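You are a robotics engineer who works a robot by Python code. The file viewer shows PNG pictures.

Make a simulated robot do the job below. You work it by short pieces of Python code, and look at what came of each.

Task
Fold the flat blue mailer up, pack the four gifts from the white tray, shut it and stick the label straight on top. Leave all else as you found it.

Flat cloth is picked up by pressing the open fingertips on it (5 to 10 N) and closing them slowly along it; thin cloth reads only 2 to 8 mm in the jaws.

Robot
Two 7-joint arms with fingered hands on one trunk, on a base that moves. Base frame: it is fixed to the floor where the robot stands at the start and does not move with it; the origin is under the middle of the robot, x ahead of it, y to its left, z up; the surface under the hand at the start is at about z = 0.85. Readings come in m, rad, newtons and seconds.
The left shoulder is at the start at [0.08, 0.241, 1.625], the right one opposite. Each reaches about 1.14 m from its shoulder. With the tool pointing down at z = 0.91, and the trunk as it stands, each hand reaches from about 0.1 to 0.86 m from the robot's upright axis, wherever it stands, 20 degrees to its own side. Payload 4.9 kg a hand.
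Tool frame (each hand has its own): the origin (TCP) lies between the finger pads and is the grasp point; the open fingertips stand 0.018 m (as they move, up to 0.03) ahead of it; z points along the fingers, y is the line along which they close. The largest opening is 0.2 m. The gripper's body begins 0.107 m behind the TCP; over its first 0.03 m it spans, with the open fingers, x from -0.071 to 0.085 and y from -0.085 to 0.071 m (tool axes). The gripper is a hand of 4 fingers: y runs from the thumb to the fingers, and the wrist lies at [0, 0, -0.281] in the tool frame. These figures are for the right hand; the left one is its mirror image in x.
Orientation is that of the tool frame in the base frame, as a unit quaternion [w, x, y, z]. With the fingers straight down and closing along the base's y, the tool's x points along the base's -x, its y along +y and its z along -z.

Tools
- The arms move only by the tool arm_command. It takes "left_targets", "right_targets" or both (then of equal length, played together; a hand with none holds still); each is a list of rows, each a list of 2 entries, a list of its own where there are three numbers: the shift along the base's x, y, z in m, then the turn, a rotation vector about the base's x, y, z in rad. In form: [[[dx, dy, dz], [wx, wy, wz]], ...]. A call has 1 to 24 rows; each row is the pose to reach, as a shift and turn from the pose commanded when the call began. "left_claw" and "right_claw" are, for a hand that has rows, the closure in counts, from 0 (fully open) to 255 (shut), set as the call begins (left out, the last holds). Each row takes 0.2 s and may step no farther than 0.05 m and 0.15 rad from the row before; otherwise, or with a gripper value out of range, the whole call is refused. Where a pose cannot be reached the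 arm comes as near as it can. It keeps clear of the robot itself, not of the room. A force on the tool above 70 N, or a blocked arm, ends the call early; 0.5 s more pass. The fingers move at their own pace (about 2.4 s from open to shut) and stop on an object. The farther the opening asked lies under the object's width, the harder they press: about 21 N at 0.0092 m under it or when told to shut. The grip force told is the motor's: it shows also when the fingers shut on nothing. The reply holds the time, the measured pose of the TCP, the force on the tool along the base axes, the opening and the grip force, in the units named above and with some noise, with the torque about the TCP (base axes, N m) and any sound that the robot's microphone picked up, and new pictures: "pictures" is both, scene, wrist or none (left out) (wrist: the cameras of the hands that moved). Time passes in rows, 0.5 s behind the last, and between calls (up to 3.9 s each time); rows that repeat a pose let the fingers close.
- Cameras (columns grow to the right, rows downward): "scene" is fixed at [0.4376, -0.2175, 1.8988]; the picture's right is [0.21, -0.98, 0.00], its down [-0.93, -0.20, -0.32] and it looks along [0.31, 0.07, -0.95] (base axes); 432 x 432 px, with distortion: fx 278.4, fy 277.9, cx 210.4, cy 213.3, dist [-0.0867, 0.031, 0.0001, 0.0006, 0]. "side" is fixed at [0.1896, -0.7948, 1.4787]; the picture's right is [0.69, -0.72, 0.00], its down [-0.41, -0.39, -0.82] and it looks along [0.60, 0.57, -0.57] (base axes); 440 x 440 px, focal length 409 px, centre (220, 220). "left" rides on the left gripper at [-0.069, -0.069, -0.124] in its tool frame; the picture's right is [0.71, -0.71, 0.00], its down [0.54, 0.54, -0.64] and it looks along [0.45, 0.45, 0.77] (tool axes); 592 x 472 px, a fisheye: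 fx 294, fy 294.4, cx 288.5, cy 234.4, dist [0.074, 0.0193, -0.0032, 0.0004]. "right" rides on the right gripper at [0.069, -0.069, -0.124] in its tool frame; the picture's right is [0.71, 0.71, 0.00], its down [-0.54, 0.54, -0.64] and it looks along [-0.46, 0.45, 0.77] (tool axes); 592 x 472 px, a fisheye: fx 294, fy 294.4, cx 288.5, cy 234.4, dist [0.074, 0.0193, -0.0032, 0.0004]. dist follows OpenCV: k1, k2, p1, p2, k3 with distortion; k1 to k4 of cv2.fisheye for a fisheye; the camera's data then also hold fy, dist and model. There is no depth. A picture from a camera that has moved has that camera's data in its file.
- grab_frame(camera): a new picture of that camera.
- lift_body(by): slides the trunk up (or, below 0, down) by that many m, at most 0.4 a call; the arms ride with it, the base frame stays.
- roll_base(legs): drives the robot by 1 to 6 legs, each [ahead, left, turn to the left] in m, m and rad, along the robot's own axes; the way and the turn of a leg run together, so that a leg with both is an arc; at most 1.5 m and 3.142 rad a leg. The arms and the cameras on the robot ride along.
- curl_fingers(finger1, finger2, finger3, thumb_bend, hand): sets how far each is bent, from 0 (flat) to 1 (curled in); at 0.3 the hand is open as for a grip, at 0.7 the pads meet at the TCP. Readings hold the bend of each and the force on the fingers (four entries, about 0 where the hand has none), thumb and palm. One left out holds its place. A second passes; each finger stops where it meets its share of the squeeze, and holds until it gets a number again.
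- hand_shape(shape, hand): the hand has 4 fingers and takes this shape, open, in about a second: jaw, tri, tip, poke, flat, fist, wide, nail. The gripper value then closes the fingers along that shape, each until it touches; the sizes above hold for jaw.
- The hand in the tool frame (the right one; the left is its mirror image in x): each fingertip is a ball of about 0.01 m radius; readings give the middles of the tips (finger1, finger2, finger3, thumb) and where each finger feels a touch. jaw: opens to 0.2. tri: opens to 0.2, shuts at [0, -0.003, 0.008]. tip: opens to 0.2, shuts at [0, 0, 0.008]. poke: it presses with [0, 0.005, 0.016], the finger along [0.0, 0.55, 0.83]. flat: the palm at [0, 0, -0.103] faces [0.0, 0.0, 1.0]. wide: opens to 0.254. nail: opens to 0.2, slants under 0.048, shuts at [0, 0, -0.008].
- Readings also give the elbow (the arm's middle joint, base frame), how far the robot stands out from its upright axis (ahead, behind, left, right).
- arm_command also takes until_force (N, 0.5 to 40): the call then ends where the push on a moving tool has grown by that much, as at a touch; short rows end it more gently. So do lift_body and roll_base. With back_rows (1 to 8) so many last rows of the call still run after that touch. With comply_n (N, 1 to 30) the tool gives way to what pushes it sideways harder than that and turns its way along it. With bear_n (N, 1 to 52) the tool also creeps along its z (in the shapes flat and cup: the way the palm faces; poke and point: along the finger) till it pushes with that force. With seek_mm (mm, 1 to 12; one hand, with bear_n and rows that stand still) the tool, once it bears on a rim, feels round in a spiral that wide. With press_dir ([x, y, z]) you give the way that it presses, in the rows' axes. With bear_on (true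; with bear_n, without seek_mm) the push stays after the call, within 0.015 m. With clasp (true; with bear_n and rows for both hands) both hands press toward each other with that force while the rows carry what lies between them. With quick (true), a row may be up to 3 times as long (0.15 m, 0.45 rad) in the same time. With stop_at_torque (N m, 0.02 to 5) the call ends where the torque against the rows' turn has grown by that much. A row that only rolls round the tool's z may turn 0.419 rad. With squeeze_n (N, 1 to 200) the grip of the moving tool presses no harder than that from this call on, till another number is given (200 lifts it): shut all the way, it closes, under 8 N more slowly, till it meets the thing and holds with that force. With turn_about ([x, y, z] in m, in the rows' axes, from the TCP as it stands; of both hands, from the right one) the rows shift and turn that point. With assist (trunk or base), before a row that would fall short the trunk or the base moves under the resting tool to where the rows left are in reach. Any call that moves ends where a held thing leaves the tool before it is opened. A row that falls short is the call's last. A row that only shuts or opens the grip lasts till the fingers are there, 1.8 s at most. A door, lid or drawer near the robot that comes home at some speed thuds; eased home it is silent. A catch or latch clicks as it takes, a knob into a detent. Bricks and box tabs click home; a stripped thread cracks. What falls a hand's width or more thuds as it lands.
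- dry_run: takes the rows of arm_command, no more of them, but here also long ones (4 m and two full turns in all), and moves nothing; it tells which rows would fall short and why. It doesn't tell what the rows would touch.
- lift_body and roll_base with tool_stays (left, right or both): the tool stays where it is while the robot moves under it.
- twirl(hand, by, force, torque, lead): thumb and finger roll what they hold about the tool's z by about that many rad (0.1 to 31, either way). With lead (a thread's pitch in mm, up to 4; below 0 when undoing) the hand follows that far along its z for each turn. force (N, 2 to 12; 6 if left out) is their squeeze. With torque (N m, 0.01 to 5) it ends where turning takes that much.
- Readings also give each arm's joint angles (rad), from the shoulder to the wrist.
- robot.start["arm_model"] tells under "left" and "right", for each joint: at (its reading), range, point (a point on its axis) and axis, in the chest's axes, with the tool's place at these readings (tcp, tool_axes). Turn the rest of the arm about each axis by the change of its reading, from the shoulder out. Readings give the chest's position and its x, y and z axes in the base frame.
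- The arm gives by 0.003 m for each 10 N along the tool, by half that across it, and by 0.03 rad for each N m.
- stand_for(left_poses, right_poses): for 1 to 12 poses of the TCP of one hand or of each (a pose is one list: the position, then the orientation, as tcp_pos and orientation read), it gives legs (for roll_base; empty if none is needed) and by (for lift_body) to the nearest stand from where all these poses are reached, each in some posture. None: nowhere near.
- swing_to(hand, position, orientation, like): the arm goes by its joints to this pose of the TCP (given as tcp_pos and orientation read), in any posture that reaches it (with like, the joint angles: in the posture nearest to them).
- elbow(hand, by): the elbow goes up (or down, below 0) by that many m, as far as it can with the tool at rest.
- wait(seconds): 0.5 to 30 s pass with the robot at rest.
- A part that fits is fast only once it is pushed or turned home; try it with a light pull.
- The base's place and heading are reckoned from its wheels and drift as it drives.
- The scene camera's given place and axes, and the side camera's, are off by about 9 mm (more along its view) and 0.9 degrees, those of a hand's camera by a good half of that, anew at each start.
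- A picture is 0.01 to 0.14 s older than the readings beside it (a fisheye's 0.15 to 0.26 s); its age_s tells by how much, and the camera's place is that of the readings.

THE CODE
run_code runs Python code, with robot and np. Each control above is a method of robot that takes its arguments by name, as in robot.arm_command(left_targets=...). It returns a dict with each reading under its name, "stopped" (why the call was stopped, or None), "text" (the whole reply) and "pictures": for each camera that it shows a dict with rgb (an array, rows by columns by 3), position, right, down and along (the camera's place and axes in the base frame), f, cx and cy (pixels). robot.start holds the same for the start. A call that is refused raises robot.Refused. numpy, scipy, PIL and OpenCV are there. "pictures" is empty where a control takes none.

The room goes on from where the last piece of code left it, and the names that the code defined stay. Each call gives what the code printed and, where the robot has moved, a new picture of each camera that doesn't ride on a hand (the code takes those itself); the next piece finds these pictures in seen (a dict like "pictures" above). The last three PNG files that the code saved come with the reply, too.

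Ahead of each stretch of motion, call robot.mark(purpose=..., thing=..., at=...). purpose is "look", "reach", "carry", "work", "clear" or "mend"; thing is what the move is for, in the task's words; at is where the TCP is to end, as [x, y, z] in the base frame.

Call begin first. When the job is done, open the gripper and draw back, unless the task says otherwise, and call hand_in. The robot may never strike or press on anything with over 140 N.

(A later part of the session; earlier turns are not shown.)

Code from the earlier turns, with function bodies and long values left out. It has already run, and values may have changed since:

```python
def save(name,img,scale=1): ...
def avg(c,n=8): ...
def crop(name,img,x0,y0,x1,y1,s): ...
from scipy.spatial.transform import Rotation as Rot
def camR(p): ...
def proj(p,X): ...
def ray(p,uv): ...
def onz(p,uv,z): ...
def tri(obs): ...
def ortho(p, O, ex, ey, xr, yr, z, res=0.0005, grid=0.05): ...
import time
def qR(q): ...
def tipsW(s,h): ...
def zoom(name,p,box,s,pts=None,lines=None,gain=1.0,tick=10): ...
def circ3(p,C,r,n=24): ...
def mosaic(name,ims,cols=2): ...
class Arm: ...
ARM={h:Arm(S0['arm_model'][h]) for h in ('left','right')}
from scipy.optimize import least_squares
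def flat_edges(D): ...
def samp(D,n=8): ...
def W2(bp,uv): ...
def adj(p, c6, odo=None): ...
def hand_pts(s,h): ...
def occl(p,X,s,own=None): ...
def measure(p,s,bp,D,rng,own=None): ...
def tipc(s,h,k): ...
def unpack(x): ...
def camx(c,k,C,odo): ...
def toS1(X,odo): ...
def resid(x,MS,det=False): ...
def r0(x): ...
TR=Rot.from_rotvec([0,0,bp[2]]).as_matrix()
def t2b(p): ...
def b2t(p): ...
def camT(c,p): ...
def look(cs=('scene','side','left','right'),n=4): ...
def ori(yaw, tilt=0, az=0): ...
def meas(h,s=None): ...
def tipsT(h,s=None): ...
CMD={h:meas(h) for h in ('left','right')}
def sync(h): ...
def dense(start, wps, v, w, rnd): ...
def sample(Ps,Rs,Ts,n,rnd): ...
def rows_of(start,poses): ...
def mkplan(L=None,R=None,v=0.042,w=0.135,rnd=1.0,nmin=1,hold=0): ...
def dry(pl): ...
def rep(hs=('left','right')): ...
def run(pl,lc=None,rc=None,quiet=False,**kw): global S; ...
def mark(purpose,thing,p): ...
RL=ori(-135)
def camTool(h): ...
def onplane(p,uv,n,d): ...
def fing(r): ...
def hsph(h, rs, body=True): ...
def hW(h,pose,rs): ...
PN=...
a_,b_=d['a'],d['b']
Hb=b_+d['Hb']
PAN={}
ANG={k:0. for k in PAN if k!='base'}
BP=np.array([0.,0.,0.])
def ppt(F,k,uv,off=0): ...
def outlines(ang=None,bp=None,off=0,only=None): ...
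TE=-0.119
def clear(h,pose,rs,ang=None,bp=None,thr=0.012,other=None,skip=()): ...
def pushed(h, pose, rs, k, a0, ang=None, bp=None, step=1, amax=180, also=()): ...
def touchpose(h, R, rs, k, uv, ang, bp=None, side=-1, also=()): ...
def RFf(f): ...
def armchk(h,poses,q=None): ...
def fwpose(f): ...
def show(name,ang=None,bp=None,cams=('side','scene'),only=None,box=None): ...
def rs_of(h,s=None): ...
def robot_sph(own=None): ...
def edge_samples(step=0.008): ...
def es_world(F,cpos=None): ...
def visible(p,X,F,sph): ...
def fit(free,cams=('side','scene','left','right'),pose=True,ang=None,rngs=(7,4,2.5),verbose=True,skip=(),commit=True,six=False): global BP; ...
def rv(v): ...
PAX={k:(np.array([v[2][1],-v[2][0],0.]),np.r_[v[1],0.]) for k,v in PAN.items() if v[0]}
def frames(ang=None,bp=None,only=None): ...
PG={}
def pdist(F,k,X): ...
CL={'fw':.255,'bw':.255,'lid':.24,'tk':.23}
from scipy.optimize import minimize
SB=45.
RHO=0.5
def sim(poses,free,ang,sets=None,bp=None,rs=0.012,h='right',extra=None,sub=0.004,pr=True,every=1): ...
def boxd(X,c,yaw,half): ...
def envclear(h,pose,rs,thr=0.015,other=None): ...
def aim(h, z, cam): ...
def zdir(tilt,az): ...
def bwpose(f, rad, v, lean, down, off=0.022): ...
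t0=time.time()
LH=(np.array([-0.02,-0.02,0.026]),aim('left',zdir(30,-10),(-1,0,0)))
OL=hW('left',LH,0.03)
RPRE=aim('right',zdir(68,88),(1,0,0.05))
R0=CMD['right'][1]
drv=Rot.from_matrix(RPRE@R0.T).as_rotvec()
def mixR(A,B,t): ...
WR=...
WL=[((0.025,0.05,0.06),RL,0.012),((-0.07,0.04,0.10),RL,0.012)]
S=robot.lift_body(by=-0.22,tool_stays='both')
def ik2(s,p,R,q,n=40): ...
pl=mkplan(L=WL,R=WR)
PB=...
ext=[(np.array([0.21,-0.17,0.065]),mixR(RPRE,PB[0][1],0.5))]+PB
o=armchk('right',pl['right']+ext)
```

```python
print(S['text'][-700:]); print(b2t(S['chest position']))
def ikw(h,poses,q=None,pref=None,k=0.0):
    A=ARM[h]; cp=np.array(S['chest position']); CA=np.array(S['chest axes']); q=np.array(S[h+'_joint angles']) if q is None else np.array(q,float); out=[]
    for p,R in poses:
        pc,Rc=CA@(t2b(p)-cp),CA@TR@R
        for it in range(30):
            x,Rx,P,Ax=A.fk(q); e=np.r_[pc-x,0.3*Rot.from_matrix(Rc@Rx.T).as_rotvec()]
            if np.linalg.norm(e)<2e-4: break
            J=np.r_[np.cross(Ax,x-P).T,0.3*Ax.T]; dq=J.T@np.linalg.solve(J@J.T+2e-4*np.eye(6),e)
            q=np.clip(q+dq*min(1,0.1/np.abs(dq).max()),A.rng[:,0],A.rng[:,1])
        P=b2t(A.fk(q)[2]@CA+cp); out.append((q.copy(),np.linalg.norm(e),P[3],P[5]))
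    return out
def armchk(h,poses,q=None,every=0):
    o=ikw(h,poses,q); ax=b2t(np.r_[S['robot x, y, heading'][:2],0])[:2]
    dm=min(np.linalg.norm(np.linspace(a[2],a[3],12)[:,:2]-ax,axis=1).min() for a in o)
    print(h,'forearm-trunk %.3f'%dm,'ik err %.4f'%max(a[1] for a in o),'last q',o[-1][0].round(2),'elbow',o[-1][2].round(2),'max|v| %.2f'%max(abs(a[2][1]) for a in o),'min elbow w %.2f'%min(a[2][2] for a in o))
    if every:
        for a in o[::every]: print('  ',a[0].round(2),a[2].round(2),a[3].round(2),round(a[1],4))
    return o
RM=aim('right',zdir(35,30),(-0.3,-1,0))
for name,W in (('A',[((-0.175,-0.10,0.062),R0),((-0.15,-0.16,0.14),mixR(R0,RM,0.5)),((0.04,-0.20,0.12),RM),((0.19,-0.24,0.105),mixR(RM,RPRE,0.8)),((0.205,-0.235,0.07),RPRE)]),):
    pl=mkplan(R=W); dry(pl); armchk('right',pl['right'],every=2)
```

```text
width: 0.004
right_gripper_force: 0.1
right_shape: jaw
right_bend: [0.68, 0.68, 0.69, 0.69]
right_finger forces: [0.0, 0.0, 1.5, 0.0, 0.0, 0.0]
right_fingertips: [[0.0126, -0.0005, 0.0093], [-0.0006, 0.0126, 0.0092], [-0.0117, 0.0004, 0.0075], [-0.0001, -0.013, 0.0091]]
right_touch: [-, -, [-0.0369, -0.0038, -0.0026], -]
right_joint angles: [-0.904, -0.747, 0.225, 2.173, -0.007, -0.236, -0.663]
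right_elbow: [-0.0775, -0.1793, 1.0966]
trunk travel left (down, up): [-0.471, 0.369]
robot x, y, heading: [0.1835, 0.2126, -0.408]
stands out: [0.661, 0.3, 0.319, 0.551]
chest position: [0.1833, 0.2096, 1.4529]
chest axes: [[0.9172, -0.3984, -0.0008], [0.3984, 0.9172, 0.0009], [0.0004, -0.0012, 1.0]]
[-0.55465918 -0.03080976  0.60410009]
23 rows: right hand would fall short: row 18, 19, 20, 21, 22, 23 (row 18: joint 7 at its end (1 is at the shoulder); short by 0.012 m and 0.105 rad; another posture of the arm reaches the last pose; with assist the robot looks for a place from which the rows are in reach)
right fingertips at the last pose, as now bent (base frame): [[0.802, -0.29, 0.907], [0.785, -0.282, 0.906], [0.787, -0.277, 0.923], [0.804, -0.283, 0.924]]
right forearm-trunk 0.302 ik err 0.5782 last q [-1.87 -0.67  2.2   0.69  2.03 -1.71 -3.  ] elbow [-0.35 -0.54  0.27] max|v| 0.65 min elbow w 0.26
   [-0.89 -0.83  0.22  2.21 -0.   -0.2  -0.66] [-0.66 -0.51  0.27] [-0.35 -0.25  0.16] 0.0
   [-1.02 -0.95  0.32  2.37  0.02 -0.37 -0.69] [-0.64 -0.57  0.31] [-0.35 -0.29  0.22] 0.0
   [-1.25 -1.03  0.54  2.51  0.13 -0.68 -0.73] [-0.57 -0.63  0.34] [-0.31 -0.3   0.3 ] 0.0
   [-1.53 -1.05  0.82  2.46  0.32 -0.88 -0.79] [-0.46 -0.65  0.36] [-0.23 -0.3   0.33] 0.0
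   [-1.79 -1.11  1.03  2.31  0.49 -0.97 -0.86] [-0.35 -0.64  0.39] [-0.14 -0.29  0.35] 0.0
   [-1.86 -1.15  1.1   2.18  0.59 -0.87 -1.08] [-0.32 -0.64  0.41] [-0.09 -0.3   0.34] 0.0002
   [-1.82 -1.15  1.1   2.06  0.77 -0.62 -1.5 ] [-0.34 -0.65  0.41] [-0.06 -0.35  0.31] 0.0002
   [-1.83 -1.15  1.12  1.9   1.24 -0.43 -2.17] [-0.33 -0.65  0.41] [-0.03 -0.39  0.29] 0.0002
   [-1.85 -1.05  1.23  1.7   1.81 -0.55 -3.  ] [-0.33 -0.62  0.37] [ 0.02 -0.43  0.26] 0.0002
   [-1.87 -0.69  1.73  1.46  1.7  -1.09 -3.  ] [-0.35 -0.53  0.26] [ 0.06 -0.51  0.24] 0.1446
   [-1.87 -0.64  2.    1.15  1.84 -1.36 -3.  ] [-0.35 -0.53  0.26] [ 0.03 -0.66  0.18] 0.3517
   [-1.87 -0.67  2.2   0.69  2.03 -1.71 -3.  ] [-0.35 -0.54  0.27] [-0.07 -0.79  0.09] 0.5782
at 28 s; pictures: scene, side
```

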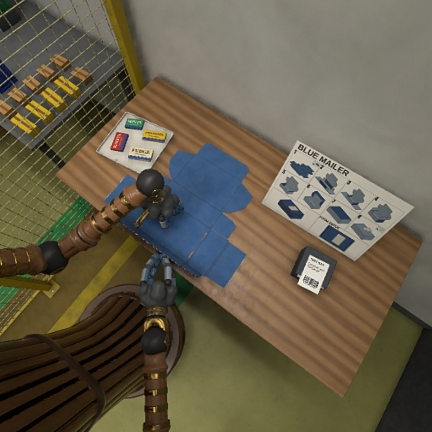

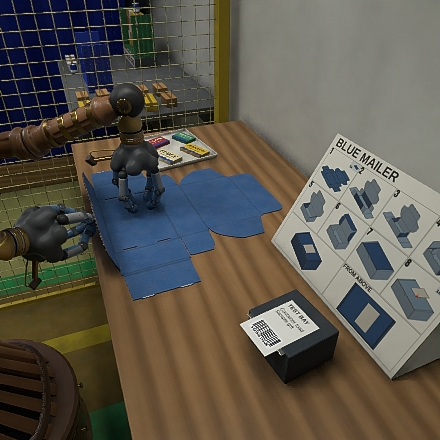

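```python
def fkT(h,q):
    cp=np.array(S['chest position']); CA=np.array(S['chest axes']); x,Rx,P,Ax=ARM[h].fk(q)
    return b2t(x@CA+cp),TR.T@CA.T@Rx,b2t(P@CA+cp)
def allik(h,pose,swivels=(0,20,40,60)):
    # analytic-ish: place the elbow on its circle, then solve shoulder and wrist branches numerically
    A=ARM[h]; p,R=pose; P0=fkT(h,A.q0)[2]; sh=P0[1]; l1=np.linalg.norm(P0[3]-P0[1]); l2=np.linalg.norm(P0[5]-P0[3])
    w=np.array(p)-0.281*R[:,2]; dv=w-sh; Ln=np.linalg.norm(dv); dv/=Ln
    if Ln>l1+l2: print('too far',Ln,l1+l2); return []
    aa=(l1*l1-l2*l2+Ln*Ln)/(2*Ln); rr=np.sqrt(l1*l1-aa*aa); dn=np.array([0,0,-1.]); dn-=dv*(dn@dv); dn/=np.linalg.norm(dn); ou=np.cross(dv,dn)*(1 if h=='left' else -1)
    sols=[]; rng=np.random.default_rng(0)
    for sw in swivels:
        e=sh+aa*dv+rr*(np.cos(np.radians(sw))*dn+np.sin(np.radians(sw))*ou); got=[]
        for t in range(14):
            def f(q):
                x,Rx,P=fkT(h,q); return np.r_[x-p,0.3*Rot.from_matrix(R@Rx.T).as_rotvec(),0.2*(P[3]-e)]
            r=least_squares(f,A.rng[:,0]+(0.15+0.7*rng.random(7))*(A.rng[:,1]-A.rng[:,0]),bounds=(A.rng[:,0],A.rng[:,1]),max_nfev=40)
            if np.linalg.norm(r.fun)<0.003 and not any(np.abs(r.x-g).max()<0.2 for g in got): got.append(r.x)
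        sols+=[(sw,g) for g in got]
    return sols
t0=time.time()
PRE=(np.array([0.205,-0.235,0.07]),RPRE)
ext=[(np.array([0.21,-0.17,0.065]),mixR(RPRE,PB[0][1],0.5))]+PB
sols=allik('right',PRE,(20,60)); print(time.time()-t0)
for sw,q in sols:
    print(sw,q.round(2),fkT('right',q)[2][3].round(2)); armchk('right',ext,q)
for p,R in ext: print(np.linalg.norm(p-0.281*R[:,2]-fkT('right',ARM['right'].q0)[2][1]).round(3),end=' ')
```

```text
1.9223029613494873
20 [ 0.53  0.69 -0.48  0.76  1.47 -1.65  2.08] [-0.19 -0.41  0.28]
right forearm-trunk 0.105 ik err 1.6237 last q [-1.87  2.16 -0.82  0.03  1.33 -0.81 -3.  ] elbow [-0.62  0.06  0.88] max|v| 0.38 min elbow w 0.28
20 [ 0.53  0.69 -0.48  0.76 -1.67  1.65 -1.06] [-0.19 -0.41  0.28]
right forearm-trunk 0.108 ik err 1.6325 last q [-1.87  2.16 -0.91  0.03 -1.9   0.71 -3.  ] elbow [-0.62  0.06  0.88] max|v| 0.38 min elbow w 0.28
60 [ 0.75  0.88 -1.29  0.76 -1.02  1.39 -1.12] [-0.19 -0.48  0.33]
right forearm-trunk 0.538 ik err 0.0185 last q [ 0.83  0.91 -1.6   1.58 -1.69  1.29 -2.43] elbow [-0.21 -0.5   0.33] max|v| 0.50 min elbow w 0.31
60 [ 0.75  0.88 -1.29  0.76  2.12 -1.39  2.02] [-0.19 -0.48  0.33]
right forearm-trunk 0.166 ik err 1.2060 last q [-1.87  1.22 -1.83  0.03  1.5  -1.9  -3.  ] elbow [-0.64  0.11  0.44] max|v| 0.44 min elbow w 0.31
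0.834 0.838 0.87 0.885 0.888 0.858 0.797 0.738 0.666
at 28 s; pictures: none, as the robot has not moved
```

```python
LH=(np.array([-0.025,-0.01,0.034]),aim('left',zdir(36,-10),(-1,0,0))); OL=hW('left',LH,0.03)
print('L',clear('left',LH,0.03,{'fw':55}))
PB=[bwpose(36,0.125,-0.095,-15,6),bwpose(47,0.12,-0.09,-9,14),bwpose(60,0.10,-0.085,0,25),bwpose(75,0.078,-0.08,16,40),bwpose(90,0.06,-0.075,31,50),bwpose(105,0.058,-0.075,36,48),bwpose(120,0.058,-0.075,42,42),bwpose(136,0.058,-0.075,45,38)]
ext=[(np.array([0.21,-0.17,0.065]),mixR(RPRE,PB[0][1],0.5))]+PB
sh=fkT('right',ARM['right'].q0)[2][1]
print([np.linalg.norm(p-0.281*R[:,2]-sh).round(3) for p,R in ext])
o=sim([PB[0]]+PB,['bw','lid','lfR','beR'],{'bw':45,'lid':20,'lfR':40,'beR':10,'fw':55},{'bw':0,'lid':0,'lfR':0,'beR':0},extra=OL)
PRE=(np.array([0.205,-0.235,0.10]),RPRE)
sols=[s for s in allik('right',PRE,(35,55)) if s[1][5]>0]
def swingchk(h,q0,q1,rs=0.012,ang=None,other=None,n=13):
    ax=b2t(np.r_[S['robot x, y, heading'][:2],0])[:2]
    for t in np.linspace(0,1,n):
        p,R,P=fkT(h,q0+(q1-q0)*t); print('  ',p.round(3),'el',P[3].round(2),'tr %.2f'%np.linalg.norm(np.linspace(P[3],P[5],12)[:,:2]-ax,axis=1).min(),clear(h,(p,R),rs,ang,thr=0.025),envclear(h,(p,R),rs,thr=0.03,other=other))
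pl=mkplan(R=[((-0.175,-0.10,0.065),R0),((-0.175,-0.19,0.13),R0)]); qa=armchk('right',pl['right'])[-1][0]
for sw,q in sols:
    print(sw,q.round(2)); armchk('right',ext,q); swingchk('right',qa,q,ang={'fw':55},other=hW('left',(np.array([-0.07,0.04,0.1]),RL),0.03))
```

```text
L {'base': (-2, 'th tip'), 'fw': (-6, 'th prox'), 'table': (1, 'th tip')}
[np.float64(0.828), np.float64(0.825), np.float64(0.828), np.float64(0.826), np.float64(0.832), np.float64(0.824), np.float64(0.773), np.float64(0.733), np.float64(0.676)]
1 [ 0.204 -0.1    0.059] {'bw': 54, 'lid': 11, 'lfR': 33, 'beR': 1} {'lfR': ('f3 prox', np.float64(6.1))} {'table': (6, 'f2 prox')}
2 [ 0.189 -0.095  0.077] {'bw': 64, 'lid': 7, 'lfR': 22, 'beR': 0} {'lfR': ('f3 prox', np.float64(3.2))} {}
3 [ 0.161 -0.091  0.08 ] {'bw': 69, 'lid': 5, 'lfR': 28, 'beR': -7} {'lid': ('f3 mid', np.float64(0.5)), 'beR': ('f3 prox', np.float64(7.7)), 'lfR': ('f3 prox', np.float64(4.5))} {}
4 [ 0.135 -0.085  0.075] {'bw': 79, 'lid': 5, 'lfR': 7, 'beR': 5} {'bw': ('f3 mid', np.float64(1.4)), 'lid': ('th prox', np.float64(0.3)), 'beR': ('f3 prox', np.float64(0.6)), 'lfR': ('f3 prox', np.float64(1.0))} {}
5 [ 0.116 -0.079  0.067] {'bw': 89, 'lid': 3, 'lfR': 0, 'beR': 0} {'bw': ('th tip', np.float64(2.4)), 'lid': ('th tip', np.float64(0.8))} {}
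6 [ 0.1   -0.08   0.069] {'bw': 104, 'lid': 2, 'lfR': 0, 'beR': 0} {'bw': ('th tip', np.float64(3.4))} {}
7 [ 0.083 -0.08   0.069] {'bw': 118, 'lid': 4, 'lfR': 0, 'beR': 0} {'bw': ('th tip', np.float64(3.2))} {}
8 [ 0.065 -0.081  0.064] {'bw': 133, 'lid': -11, 'lfR': 0, 'beR': 0} {'bw': ('th tip', np.float64(4.7)), 'lid': ('other palm', np.float64(0.6))} {}
sets {'bw': 88, 'lid': 0, 'lfR': 0, 'beR': 0}
right forearm-trunk 0.301 ik err 0.0000 last q [-0.97 -1.13  0.38  2.38  0.11 -0.09 -0.58] elbow [-0.68 -0.6   0.38] max|v| 0.60 min elbow w 0.27
35 [ 0.69  0.74 -0.84  0.87 -1.43  1.55 -0.98]
right forearm-trunk 0.501 ik err 0.0001 last q [ 0.75  0.63 -1.23  1.54 -1.93  1.6  -2.53] elbow [-0.25 -0.43  0.25] max|v| 0.43 min elbow w 0.25
   [-0.175 -0.19   0.13 ] el [-0.68 -0.6   0.38] tr 0.38 {} {}
   [-0.158 -0.155  0.112] el [-0.7  -0.54  0.32] tr 0.34 {} {}
   [-0.134 -0.109  0.106] el [-0.7  -0.47  0.27] tr 0.31 {'fw': (14, 'th tip'), 'feR': (16, 'th tip')} {}
   [-0.103 -0.057  0.114] el [-0.68 -0.4   0.23] tr 0.27 {'fw': (-2, 'th prox'), 'feR': (2, 'th prox')} {'other': (19, 'f2 tip', 'f1 prox')}
   [-0.065 -0.006  0.134] el [-0.64 -0.34  0.19] tr 0.25 {'fw': (-10, 'f1 prox'), 'feR': (12, 'palm'), 'table': (-1, 'cam')} {'table': (-1, 'cam'), 'other': (-16, 'f2 mid', 'f1 mid')}
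   [-0.023  0.038  0.16 ] el [-0.59 -0.3   0.17] tr 0.23 {'base': (10, 'cam'), 'fw': (-23, 'palm'), 'table': (13, 'cam')} {'table': (13, 'cam'), 'other': (-14, 'th mid', 'f2 mid')}
   [0.019 0.072 0.186] el [-0.52 -0.27  0.16] tr 0.23 {'fw': (-27, 'wrist'), 'feR': (-13, 'wrist'), 'table': (18, 'wrist')} {'table': (18, 'wrist'), 'other': (-29, 'palm', 'f1 tip')}
   [0.06  0.091 0.205] el [-0.45 -0.26  0.16] tr 0.25 {'base': (16, 'wrist'), 'fw': (-14, 'wrist'), 'feR': (-11, 'wrist'), 'soR': (19, 'wrist'), 'table': (19, 'wrist')} {'table': (19, 'wrist'), 'other': (-31, 'palm', 'f2 prox')}
   [0.1   0.091 0.209] el [-0.39 -0.26  0.16] tr 0.29 {} {'other': (-2, 'palm', 'f2 prox')}
   [0.139 0.063 0.196] el [-0.32 -0.29  0.18] tr 0.35 {} {}
   [0.174 0.003 0.168] el [-0.27 -0.33  0.21] tr 0.42 {} {}
   [ 0.2   -0.097  0.132] el [-0.23 -0.39  0.25] tr 0.48 {} {}
   [ 0.205 -0.235  0.1  ] el [-0.21 -0.45  0.29] tr 0.55 {} {}
55 [ 0.79  0.86 -1.23  0.87 -1.11  1.41 -1.02]
right forearm-trunk 0.528 ik err 0.0002 last q [ 0.82  0.85 -1.52  1.54 -1.71  1.37 -2.48] elbow [-0.21 -0.48  0.31] max|v| 0.48 min elbow w 0.29
   [-0.175 -0.19   0.13 ] el [-0.68 -0.6   0.38] tr 0.38 {} {}
   [-0.165 -0.14   0.108] el [-0.7  -0.53  0.31] tr 0.33 {} {}
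   [-0.144 -0.078  0.104] el [-0.7  -0.46  0.26] tr 0.28 {'fw': (16, 'th tip')} {}
   [-0.112 -0.013  0.12 ] el [-0.67 -0.39  0.22] tr 0.24 {'fw': (-2, 'th prox')} {'other': (-19, 'f2 tip', 'f1 mid')}
   [-0.071  0.048  0.151] el [-0.63 -0.33  0.19] tr 0.21 {'fw': (10, 'f1 prox'), 'table': (15, 'cam')} {'table': (15, 'cam'), 'other': (-12, 'f3 prox', 'f1 prox')}
   [-0.028  0.099  0.191] el [-0.57 -0.28  0.16] tr 0.21 {'fw': (5, 'palm')} {'other': (-35, 'palm', 'f1 prox')}
   [0.014 0.135 0.228] el [-0.5  -0.26  0.16] tr 0.22 {'fw': (-19, 'wrist')} {'other': (-47, 'wrist', 'f1 mid')}
   [0.054 0.153 0.253] el [-0.43 -0.25  0.16] tr 0.26 {'fw': (8, 'wrist')} {'other': (-42, 'wrist', 'f2 mid')}
   [0.092 0.15  0.257] el [-0.35 -0.27  0.17] tr 0.31 {} {'other': (-2, 'palm', 'palm')}
   [0.131 0.117 0.236] el [-0.29 -0.3   0.2 ] tr 0.38 {} {}
   [0.169 0.046 0.195] el [-0.24 -0.35  0.23] tr 0.45 {} {}
   [ 0.198 -0.071  0.144] el [-0.21 -0.42  0.27] tr 0.52 {} {}
   [ 0.205 -0.235  0.1  ] el [-0.2  -0.49  0.32] tr 0.58 {} {}
at 28 s; pictures: none, as the robot has not moved
```

```python
def bwpose(f,rad,v,lean,down,off=0.022,cam=(0,-1,-0.5)):
    F=frames({'bw':f}); R,t=F['bw']; er,ev,en=R.T; l,dn=np.radians([lean,down])
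    z=np.cos(l)*(np.cos(dn)*ev-np.sin(dn)*er)+np.sin(l)*en
    return ppt(F,'bw',(b_+rad,v),-off)-0.008*z,aim('right',z,cam)
RPRE=aim('right',zdir(68,86),(0,-1,-1))
PRE=(np.array([0.22,-0.235,0.08]),RPRE)
INS=(np.array([0.225,-0.145,0.08]),RPRE)
PB=[bwpose(47,0.135,-0.115,-12,12),bwpose(60,0.11,-0.095,0,27),bwpose(75,0.078,-0.08,17,42),bwpose(90,0.06,-0.075,33,52),bwpose(105,0.058,-0.075,36,50),bwpose(120,0.058,-0.075,42,42),bwpose(136,0.058,-0.075,45,38)]
for name,W in (('A',[((-0.175,-0.10,0.065),R0),((-0.15,-0.17,0.14),aim('right',zdir(50,35),(-.5,-.5,-1))),((0.04,-0.20,0.13),aim('right',zdir(38,35),(-.5,-.7,-1))),((0.2,-0.24,0.11),mixR(aim('right',zdir(38,35),(-.5,-.7,-1)),RPRE,0.8)),PRE]),
               ('B',[((-0.175,-0.10,0.065),R0),((-0.16,-0.19,0.13),aim('right',zdir(60,20),(-.5,-.2,-1))),((0.1,-0.22,0.13),aim('right',zdir(55,10),(-.5,-.1,-1))),((0.2,-0.24,0.11),aim('right',zdir(60,40),(-.5,-.5,-1))),PRE])):
    pl=mkplan(R=W); n=len(pl['right']); idx=np.linspace(0,n-1,15).round().astype(int)
    allp=[pl['right'][i] for i in idx]+[INS]+PB
    r=robot.dry_run(right_targets=rows_of(CMD['right'],allp)); print(name,n,r['text'].split('\n')[0], [k for k in r])
print([np.linalg.norm(p-0.281*R[:,2]-sh).round(3) for p,R in [PRE,INS]+PB])
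```

```text
A 16 every row is in reach ['stopped', 'text', 'every row is in reach', 'right fingertips at the last pose, as now bent (base frame)', 'pictures']
B 21 every row is in reach ['stopped', 'text', 'every row is in reach', 'right fingertips at the last pose, as now bent (base frame)', 'pictures']
[np.float64(0.83), np.float64(0.814), np.float64(0.818), np.float64(0.827), np.float64(0.835), np.float64(0.832), np.float64(0.77), np.float64(0.733), np.float64(0.676)]
at 28 s; pictures: scene, side
```

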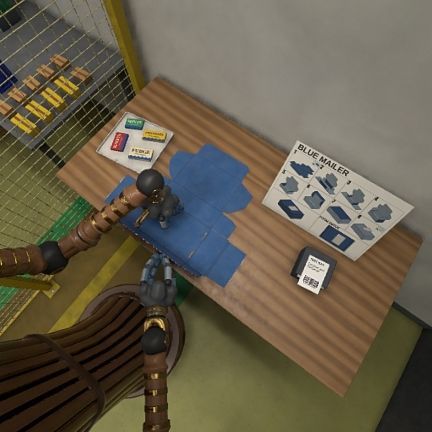

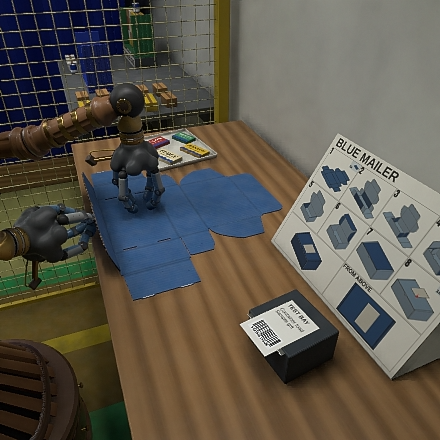

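```python
RM=aim('right',zdir(38,35),(-.5,-.7,-1))
WR=[((-0.178,-0.10,0.068),R0),((-0.16,-0.18,0.145),aim('right',zdir(50,35),(-.5,-.5,-1))),((0.04,-0.21,0.13),RM),((0.2,-0.24,0.11),mixR(RM,RPRE,0.8)),PRE]
WL=[((0.028,0.05,0.06),RL,0.012),((-0.075,0.04,0.105),RL,0.012)]
pl=mkplan(L=WL,R=WR); dry(pl)
for (p,R),l in zip(pl['right'],pl['left']): print(p.round(3),clear('right',(p,R),0.012,{'fw':55},thr=0.02),envclear('right',(p,R),0.012,thr=0.03,other=hW('left',l,0.03)),clear('left',l,0.03,{'fw':65},skip=['base']))
```

```text
17 rows: every row is in reach
left fingertips at the last pose, as now bent (base frame): [[0.619, 0.066, 0.941], [0.657, 0.048, 0.941], [0.676, 0.086, 0.941], [0.637, 0.104, 0.94]]
right fingertips at the last pose, as now bent (base frame): [[0.799, -0.288, 0.916], [0.802, -0.281, 0.933], [0.817, -0.29, 0.934], [0.816, -0.296, 0.917]]
[-0.154 -0.084  0.064] {'fw': (7, 'f3 tip')} {} {}
[-0.17  -0.109  0.079] {} {} {}
[-0.17  -0.136  0.103] {} {} {}
[-0.161 -0.163  0.128] {} {} {}
[-0.139 -0.18   0.14 ] {} {} {}
[-0.103 -0.189  0.141] {} {} {}
[-0.064 -0.194  0.138] {} {} {}
[-0.024 -0.2    0.135] {} {} {}
[ 0.014 -0.206  0.132] {} {} {}
[ 0.048 -0.212  0.129] {} {} {}
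[ 0.077 -0.217  0.125] {} {} {}
[ 0.104 -0.222  0.122] {} {} {}
[ 0.131 -0.227  0.119] {} {} {}
[ 0.159 -0.232  0.115] {} {} {}
[ 0.185 -0.237  0.11 ] {} {} {}
[ 0.205 -0.238  0.099] {} {} {}
[ 0.22  -0.235  0.08 ] {'table': (17, 'cam')} {'table': (17, 'cam')} {}
at 28 s; pictures: scene, side
```

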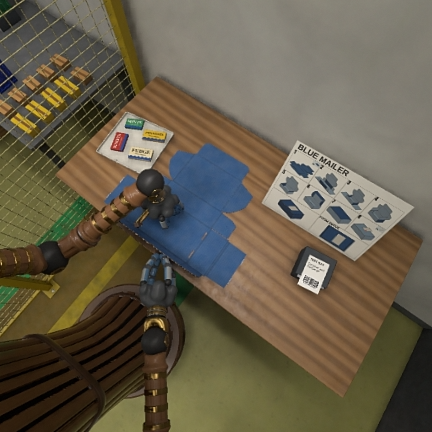

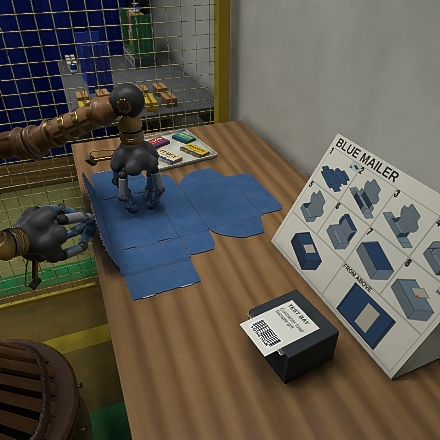

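```python
mark('reach','lid and back wall of the mailer',PRE[0])
run(pl); print(b2t(S['left_elbow']).round(2),b2t(S['right_elbow']).round(2))
V=look(); fit(['fw'],ang={'fw':55},rngs=(9,5,2.5))
show('s.png',box={'side':(20,90,340,340)})
mosaic('w.png',[zoom(None,V['left'],(0,0,592,472),1.4,tick=50,lines=outlines(only=['fw','base'])),zoom(None,V['right'],(0,0,592,472),1.4,tick=50,gain=1.3)])
```

```text
L p [-0.0766  0.0395  0.0994] z [-0.01 -0.01 -1.  ] F [ 0.4  0.6 -0.5] w 0.0392 g 0.1 ff [0.0, 0.1, 0.0, 0.1, 0.0, 0.1] q [0.83, 0.6, -1.6, 2.14, 0.68, -2.01, 0.31]
R p [ 0.2225 -0.2348  0.0758] z [ 0.07  0.92 -0.38] F [ 0.5 -0.2 -0.2] w 0.004 g 0.1 ff [0.0, 0.0, 0.0, 0.0, 0.0, 0.0] q [0.26, 0.65, 0.18, 0.82, 1.04, -1.8, -2.64]
t 37.0 stopped: None ["left joints allow a turn about the tool's z of: [3.84, -2.618]", "right joints allow a turn about the tool's z of: [5.934, -0.349]"]
[-0.28  0.37  0.24] [-0.18 -0.35  0.27]
BP [ 0.0053 -0.0036  1.9425] {'fw': (47.0, 139)} n [225, 452, 147, 423] med 0.87
at 37 s; pictures: scene, side, s.png, w.png
```

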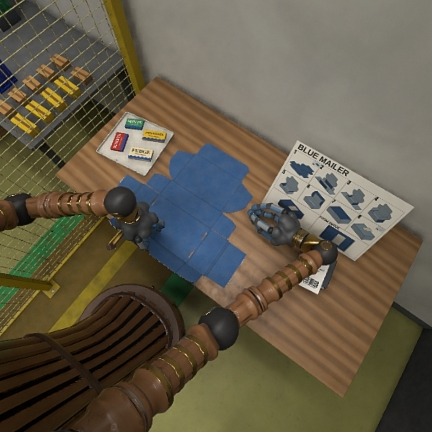

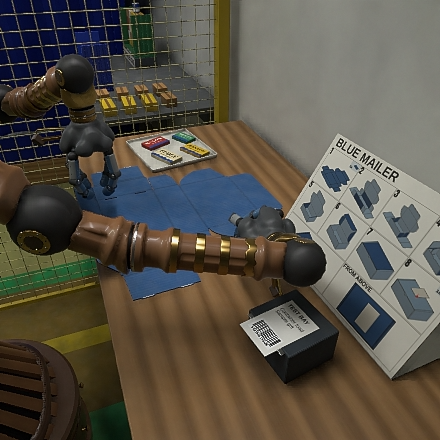

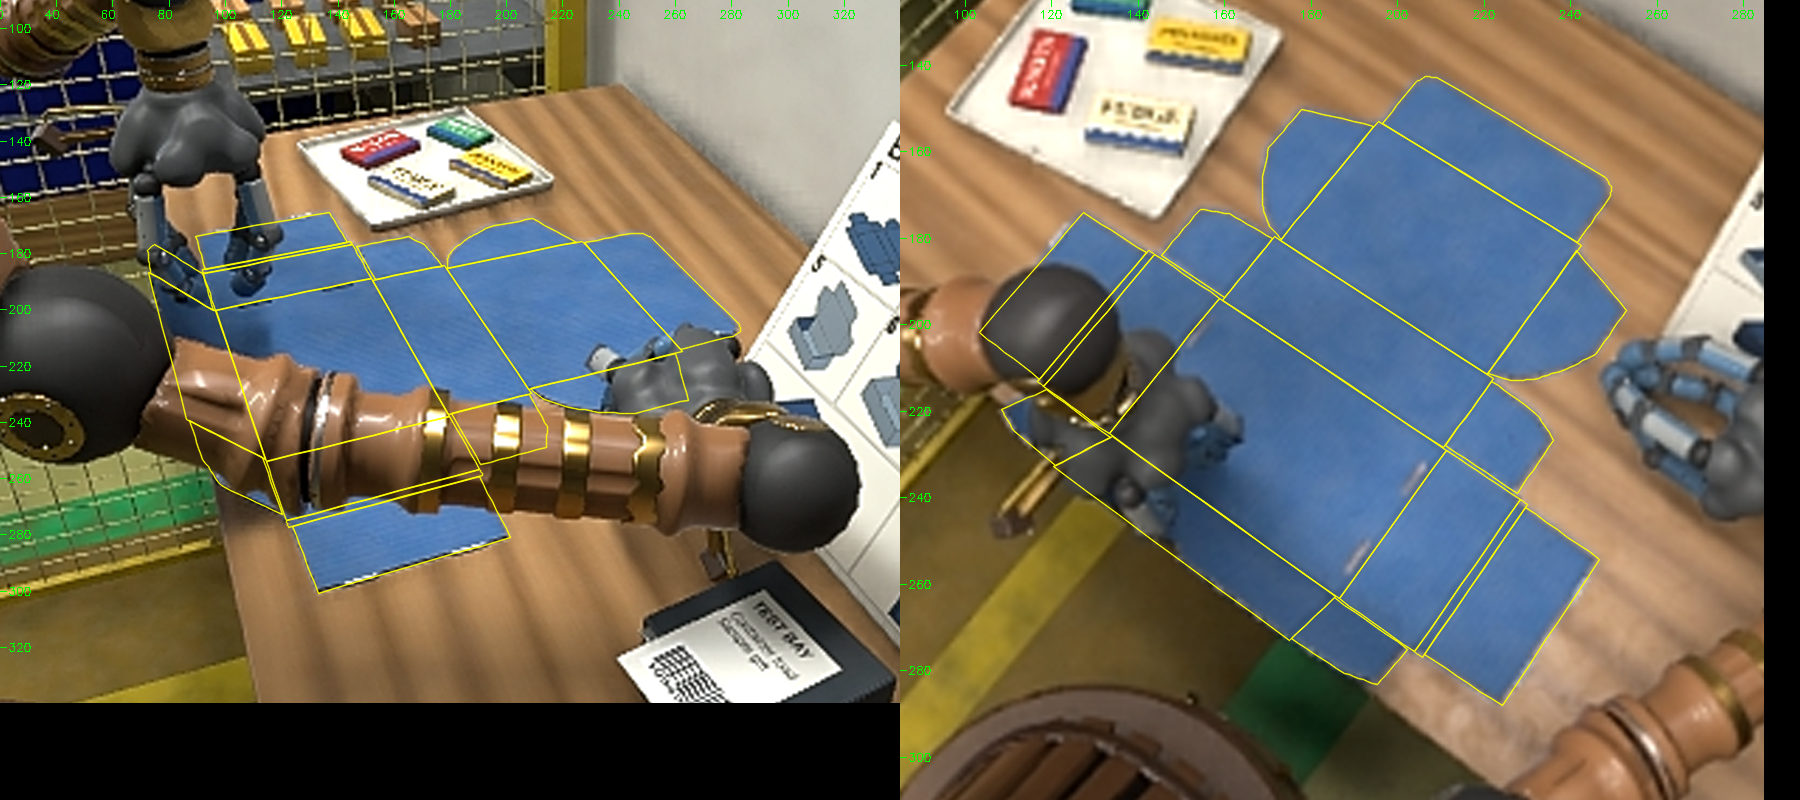

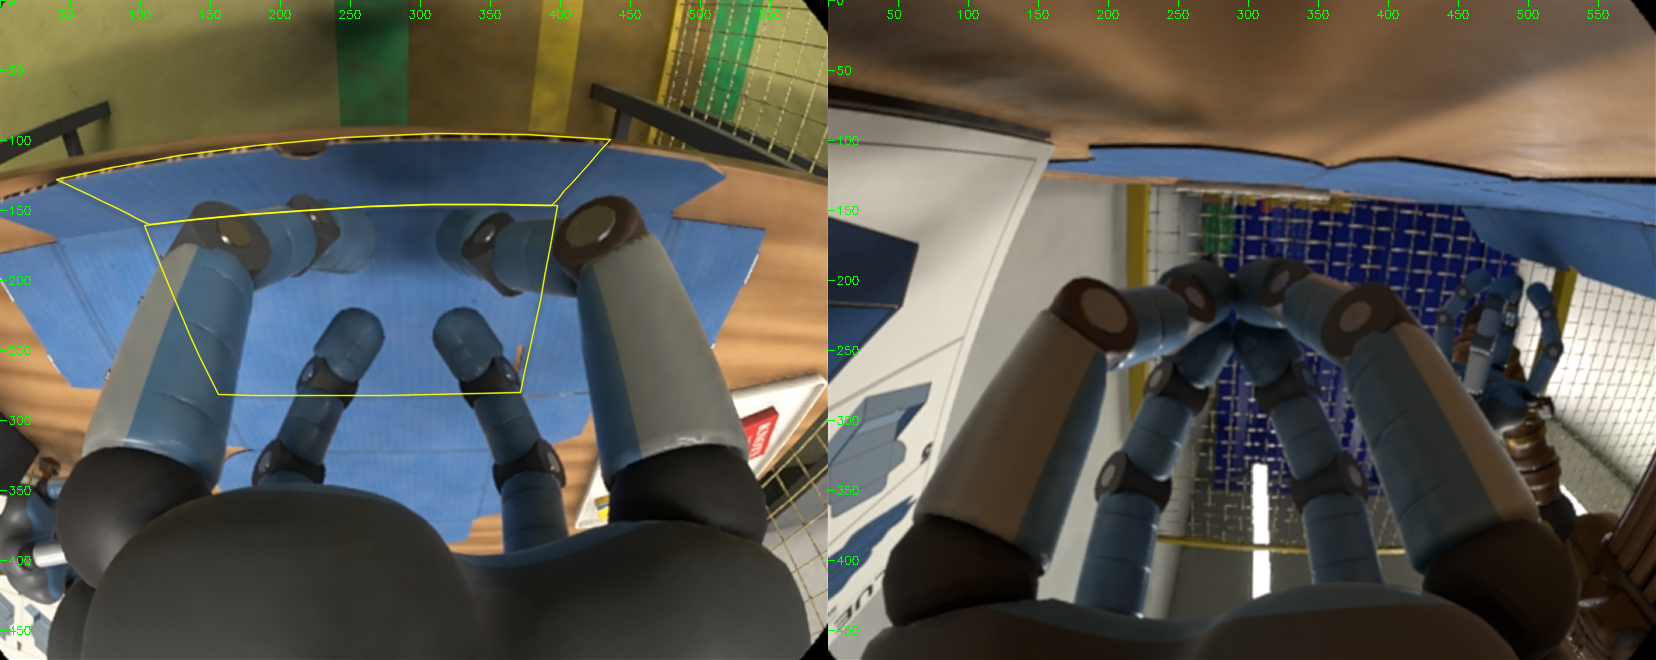

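```python
sync('left'); sync('right')
SB=51.
def ssaw(f,rho=0.071,v=0.04):
    fr=np.radians(f); Hu=BP[0]-b_-v*np.radians(BP[2]); dr=np.array([-np.cos(fr),0,np.sin(fr)]); nr=np.array([np.sin(fr),0,np.cos(fr)])
    c=np.array([Hu,v,0.0015])+rho*dr+0.013*nr if f>=0 else np.array([TE,v,0])+(rho-(Hu-TE))*dr+0.0145*nr
    R=aim('left',zdir((47-f)*0.55,BP[2]),(-1,-np.radians(BP[2]),0)); t=np.array(S['left_fingertips']); loc=(t[0]+t[3])/2
    return c-R@loc,R
BP0=BP.copy()
W=[ssaw(f)+(0.012,) for f in (54,45,35,25,15,5,1)]
print([w[0].round(3) for w in W])
pl=mkplan(L=W,rnd=0.5,hold=2); dry(pl)
mark('work','tip the mailer up by its front wall',W[-1][0])
run(pl); print(S.get('left_mean force'),S.get('left_touch'))
V=look()
mosaic('w.png',[zoom(None,V['left'],(0,0,592,472),1.4,tick=50),zoom(None,V['right'],(0,0,592,472),1.4,tick=50,gain=1.3)])
show('s.png',box={'side':(20,90,340,340)},only=[])
```

```text
[array([-0.088,  0.041,  0.073]), array([-0.098,  0.041,  0.069]), array([-0.109,  0.041,  0.063]), array([-0.118,  0.041,  0.055]), array([-0.126,  0.041,  0.046]), array([-0.131,  0.041,  0.036]), array([-0.133,  0.041,  0.031])]
10 rows: every row is in reach
left fingertips at the last pose, as now bent (base frame): [[0.574, 0.087, 0.865], [0.608, 0.074, 0.882], [0.624, 0.112, 0.883], [0.59, 0.126, 0.865]]
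L p [-0.1328  0.043   0.032 ] z [ 0.43  0.02 -0.9 ] F [ 0.7 -1.2  2.8] w 0.0393 g 0.0 ff [0.0, 0.0, 0.0, 0.0, 3.1, 0.1] q [1.01, 0.79, -2.3, 2.31, 0.12, -1.68, 0.71]
t 39.3 stopped: None ["left joints allow a turn about the tool's z of: [4.712, -2.793]"]
[0.34, -0.48, 2.84] [None, None, None, [-0.0066, -0.0309, 0.0193]]
at 39 s; pictures: scene, side, w.png, s.png
```

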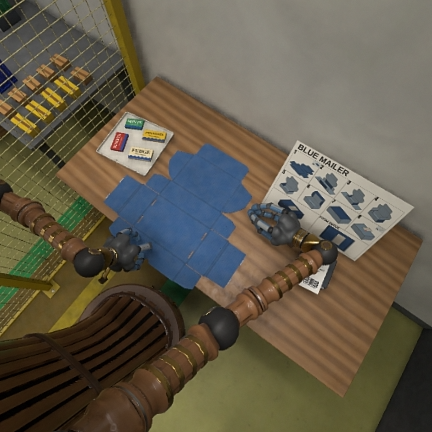

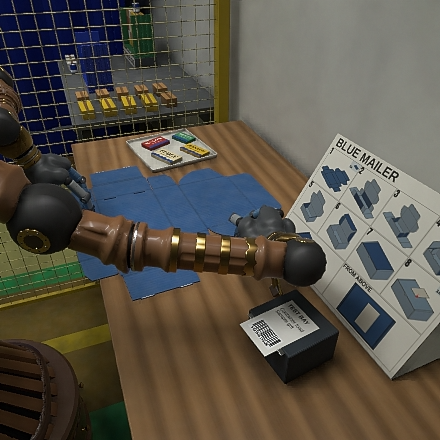

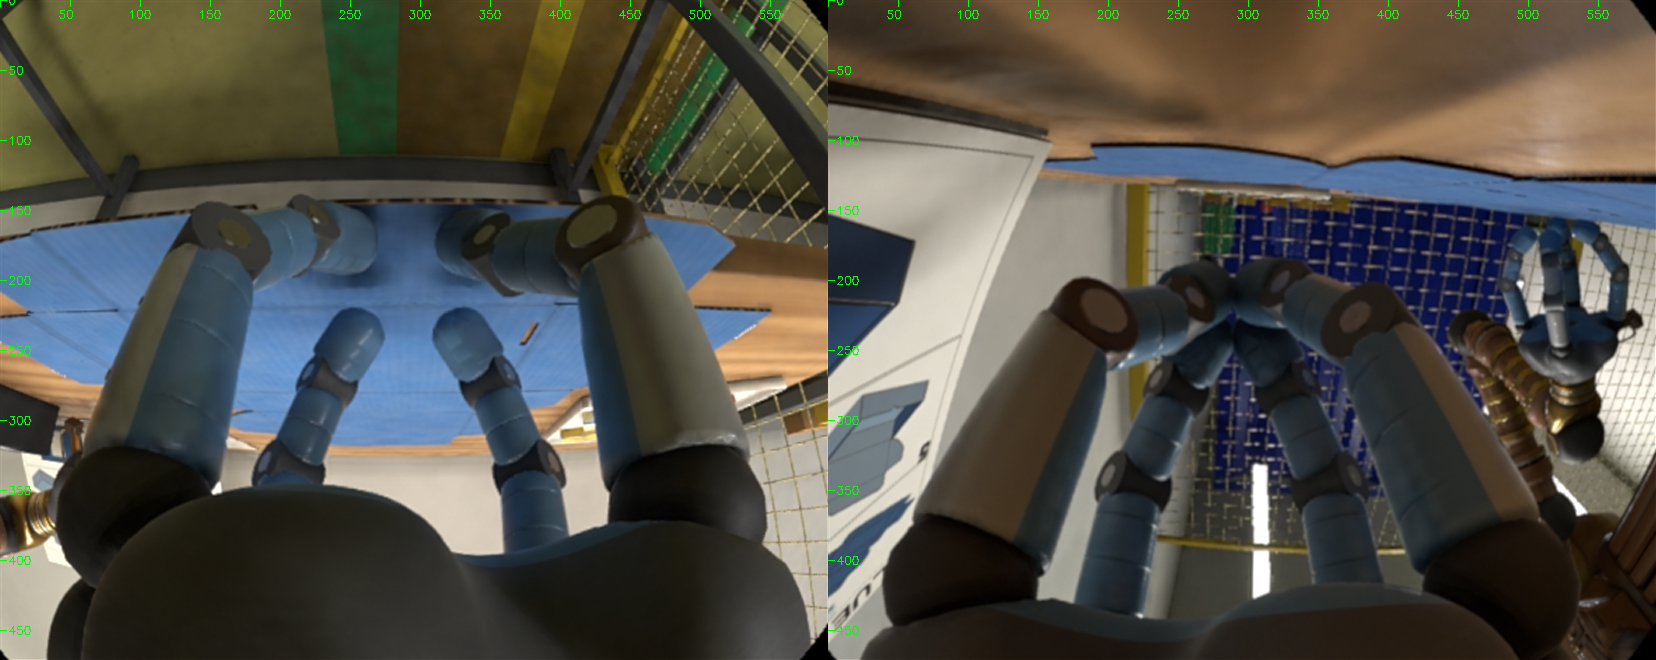

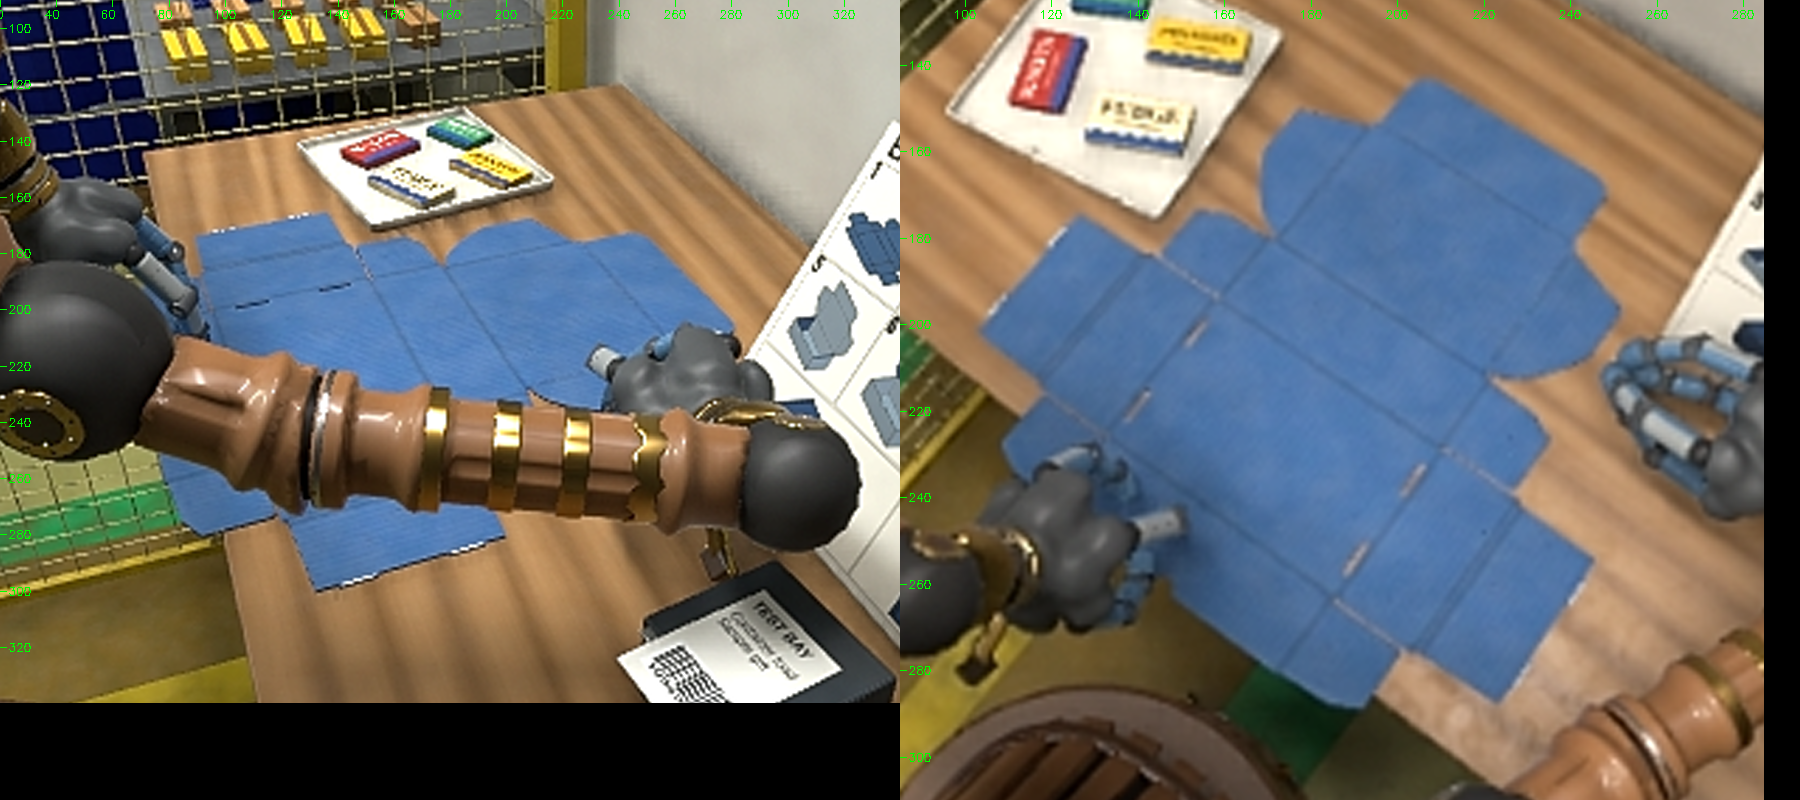

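```python
p,R=meas('left'); print('touch',p+R@np.array(S['left_touch'][3]),tipsT('left').round(4))
fit(['fw'],ang={'fw':2},rngs=(4,2.5))
W=[ssaw(f)+(0.004,) for f in (-6,-12,-18)]
print([w[0].round(3) for w in W],CMD['left'][0])
pl=mkplan(L=W,rnd=0.5,hold=2)
run(pl); print(S.get('left_mean force'),S.get('left_touch'))
V=look()
mosaic('w.png',[zoom(None,V['left'],(0,0,592,472),1.4,tick=50),zoom(None,V['right'],(0,0,592,472),1.4,tick=50,gain=1.3)])
```

```text
touch [-0.14890223  0.05999842  0.00327794] [[-0.147   0.0221  0.0157]
 [-0.1105  0.023   0.0331]
 [-0.1111  0.0638  0.034 ]
 [-0.1488  0.0635  0.0158]]
BP [ 0.0027 -0.0032  2.0263] {'fw': (0.0, 122)} n [260, 532, 165, 426] med 0.88
[array([-0.139,  0.04 ,  0.028]), array([-0.141,  0.04 ,  0.025]), array([-0.143,  0.04 ,  0.022])] [-0.13318996  0.04087715  0.03134164]
L p [-0.1445  0.0402  0.0244] z [ 0.59  0.03 -0.81] F [ 1.  -0.5  2.9] w 0.0393 g 0.0 ff [0.0, 0.0, 0.1, 0.0, 4.1, 0.0] q [0.99, 0.8, -2.46, 2.3, -0.17, -1.68, 0.84]
t 40.7 stopped: None ["left joints allow a turn about the tool's z of: [4.712, -2.443]"]
[0.27, -0.31, 4.52] [None, None, None, [-0.0065, -0.0307, 0.0191]]
at 41 s; pictures: scene, side, w.png
```

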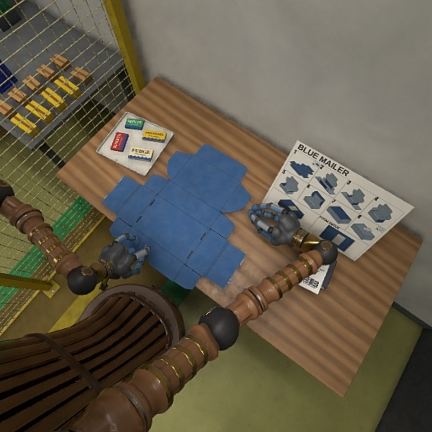

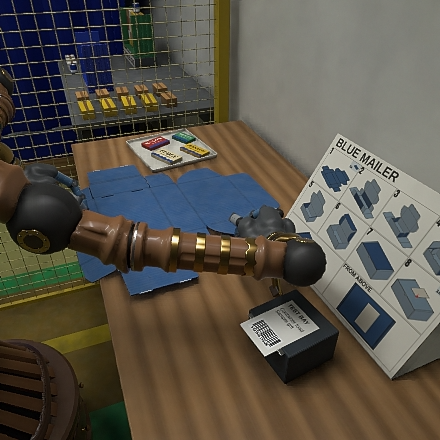

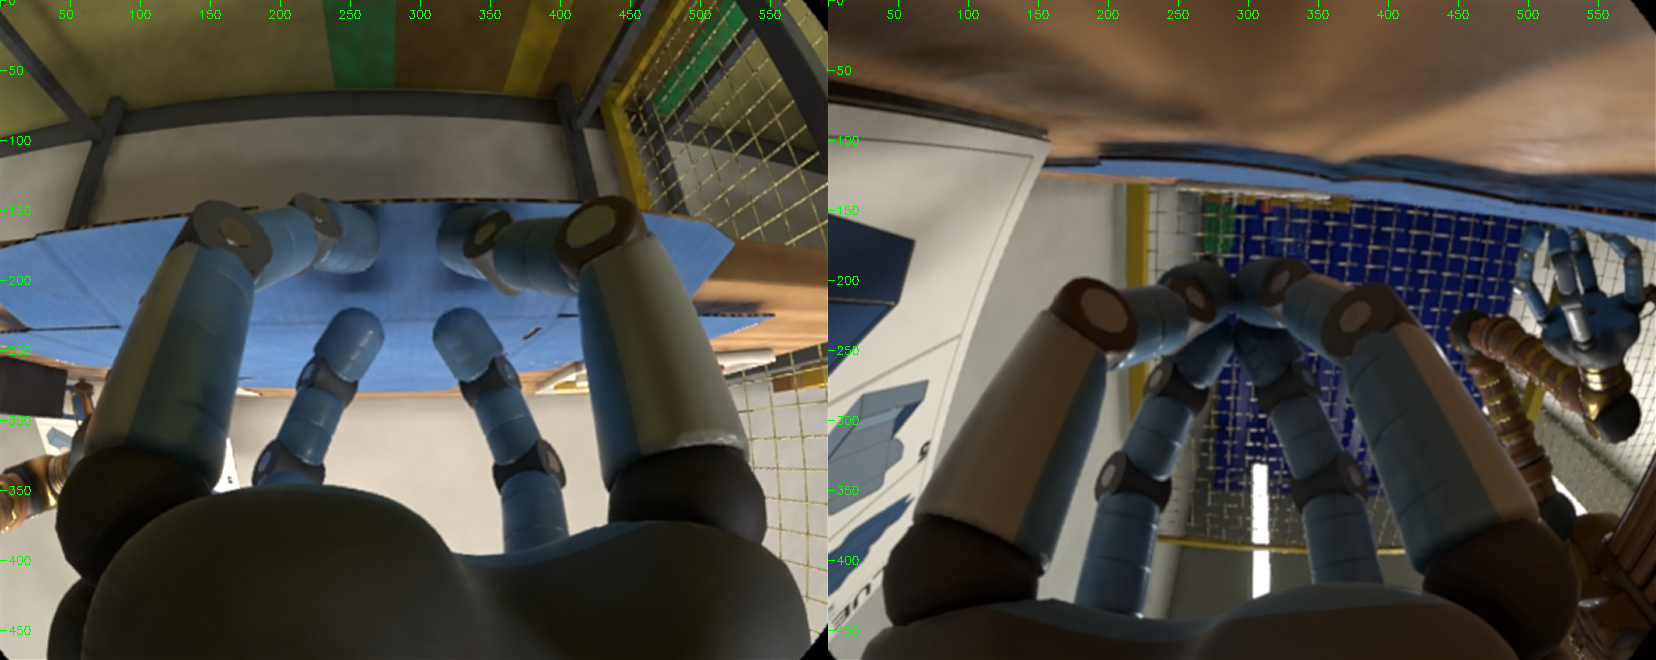

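```python
BP=np.r_[BP[:3],0.015,0,-3]
fit(['fw','bw','lid','tk','soR','soL'],ang={'fw':-12,'bw':-4,'lid':-2},rngs=(6,4,2.5,2.5))
F=frames()
for k,uv in (('base',(-b_,0)),('base',(b_,0)),('bw',(Hb,0)),('lfR',(0.237,-0.192)),('lid',(0.3235,0)),('tk',(0.398,0)),('beR',(0.145,-0.205)),('siR',(0.077,-0.298)),('siR',(-0.077,-0.298))): print(k,ppt(F,k,uv).round(4))
zoom('w.png',V['right'],(150,70,592,190),4,lines=outlines(),gain=1.8,tick=20)
zoom('w2.png',V['right'],(150,70,592,190),4,gain=1.8,tick=20)
show('s.png',box={'side':(20,90,340,340)})
```

```text
BP [-0.0028 -0.0047  2.4523  0.0164 -0.7763 -1.2494] {'fw': (-18.4, 106), 'bw': (0.7, 62), 'lid': (-7.2, 81), 'tk': (2.3, 179), 'soR': (-0.7, 78), 'soL': (-0.4, 104)} n [257, 535, 160, 482] med 0.90
base [-0.0846 -0.0082  0.0161]
base [ 0.079  -0.0011  0.0197]
bw [0.1596 0.0023 0.0224]
lfR [ 0.2418 -0.1864  0.0182]
lid [0.3197 0.009  0.0077]
tk [0.394  0.0121 0.0039]
beR [ 0.1507 -0.2032  0.0246]
siR [ 0.0869 -0.2991  0.0217]
siR [-0.067  -0.3057  0.0183]
at 41 s; pictures: w.png, w2.png, s.png
```

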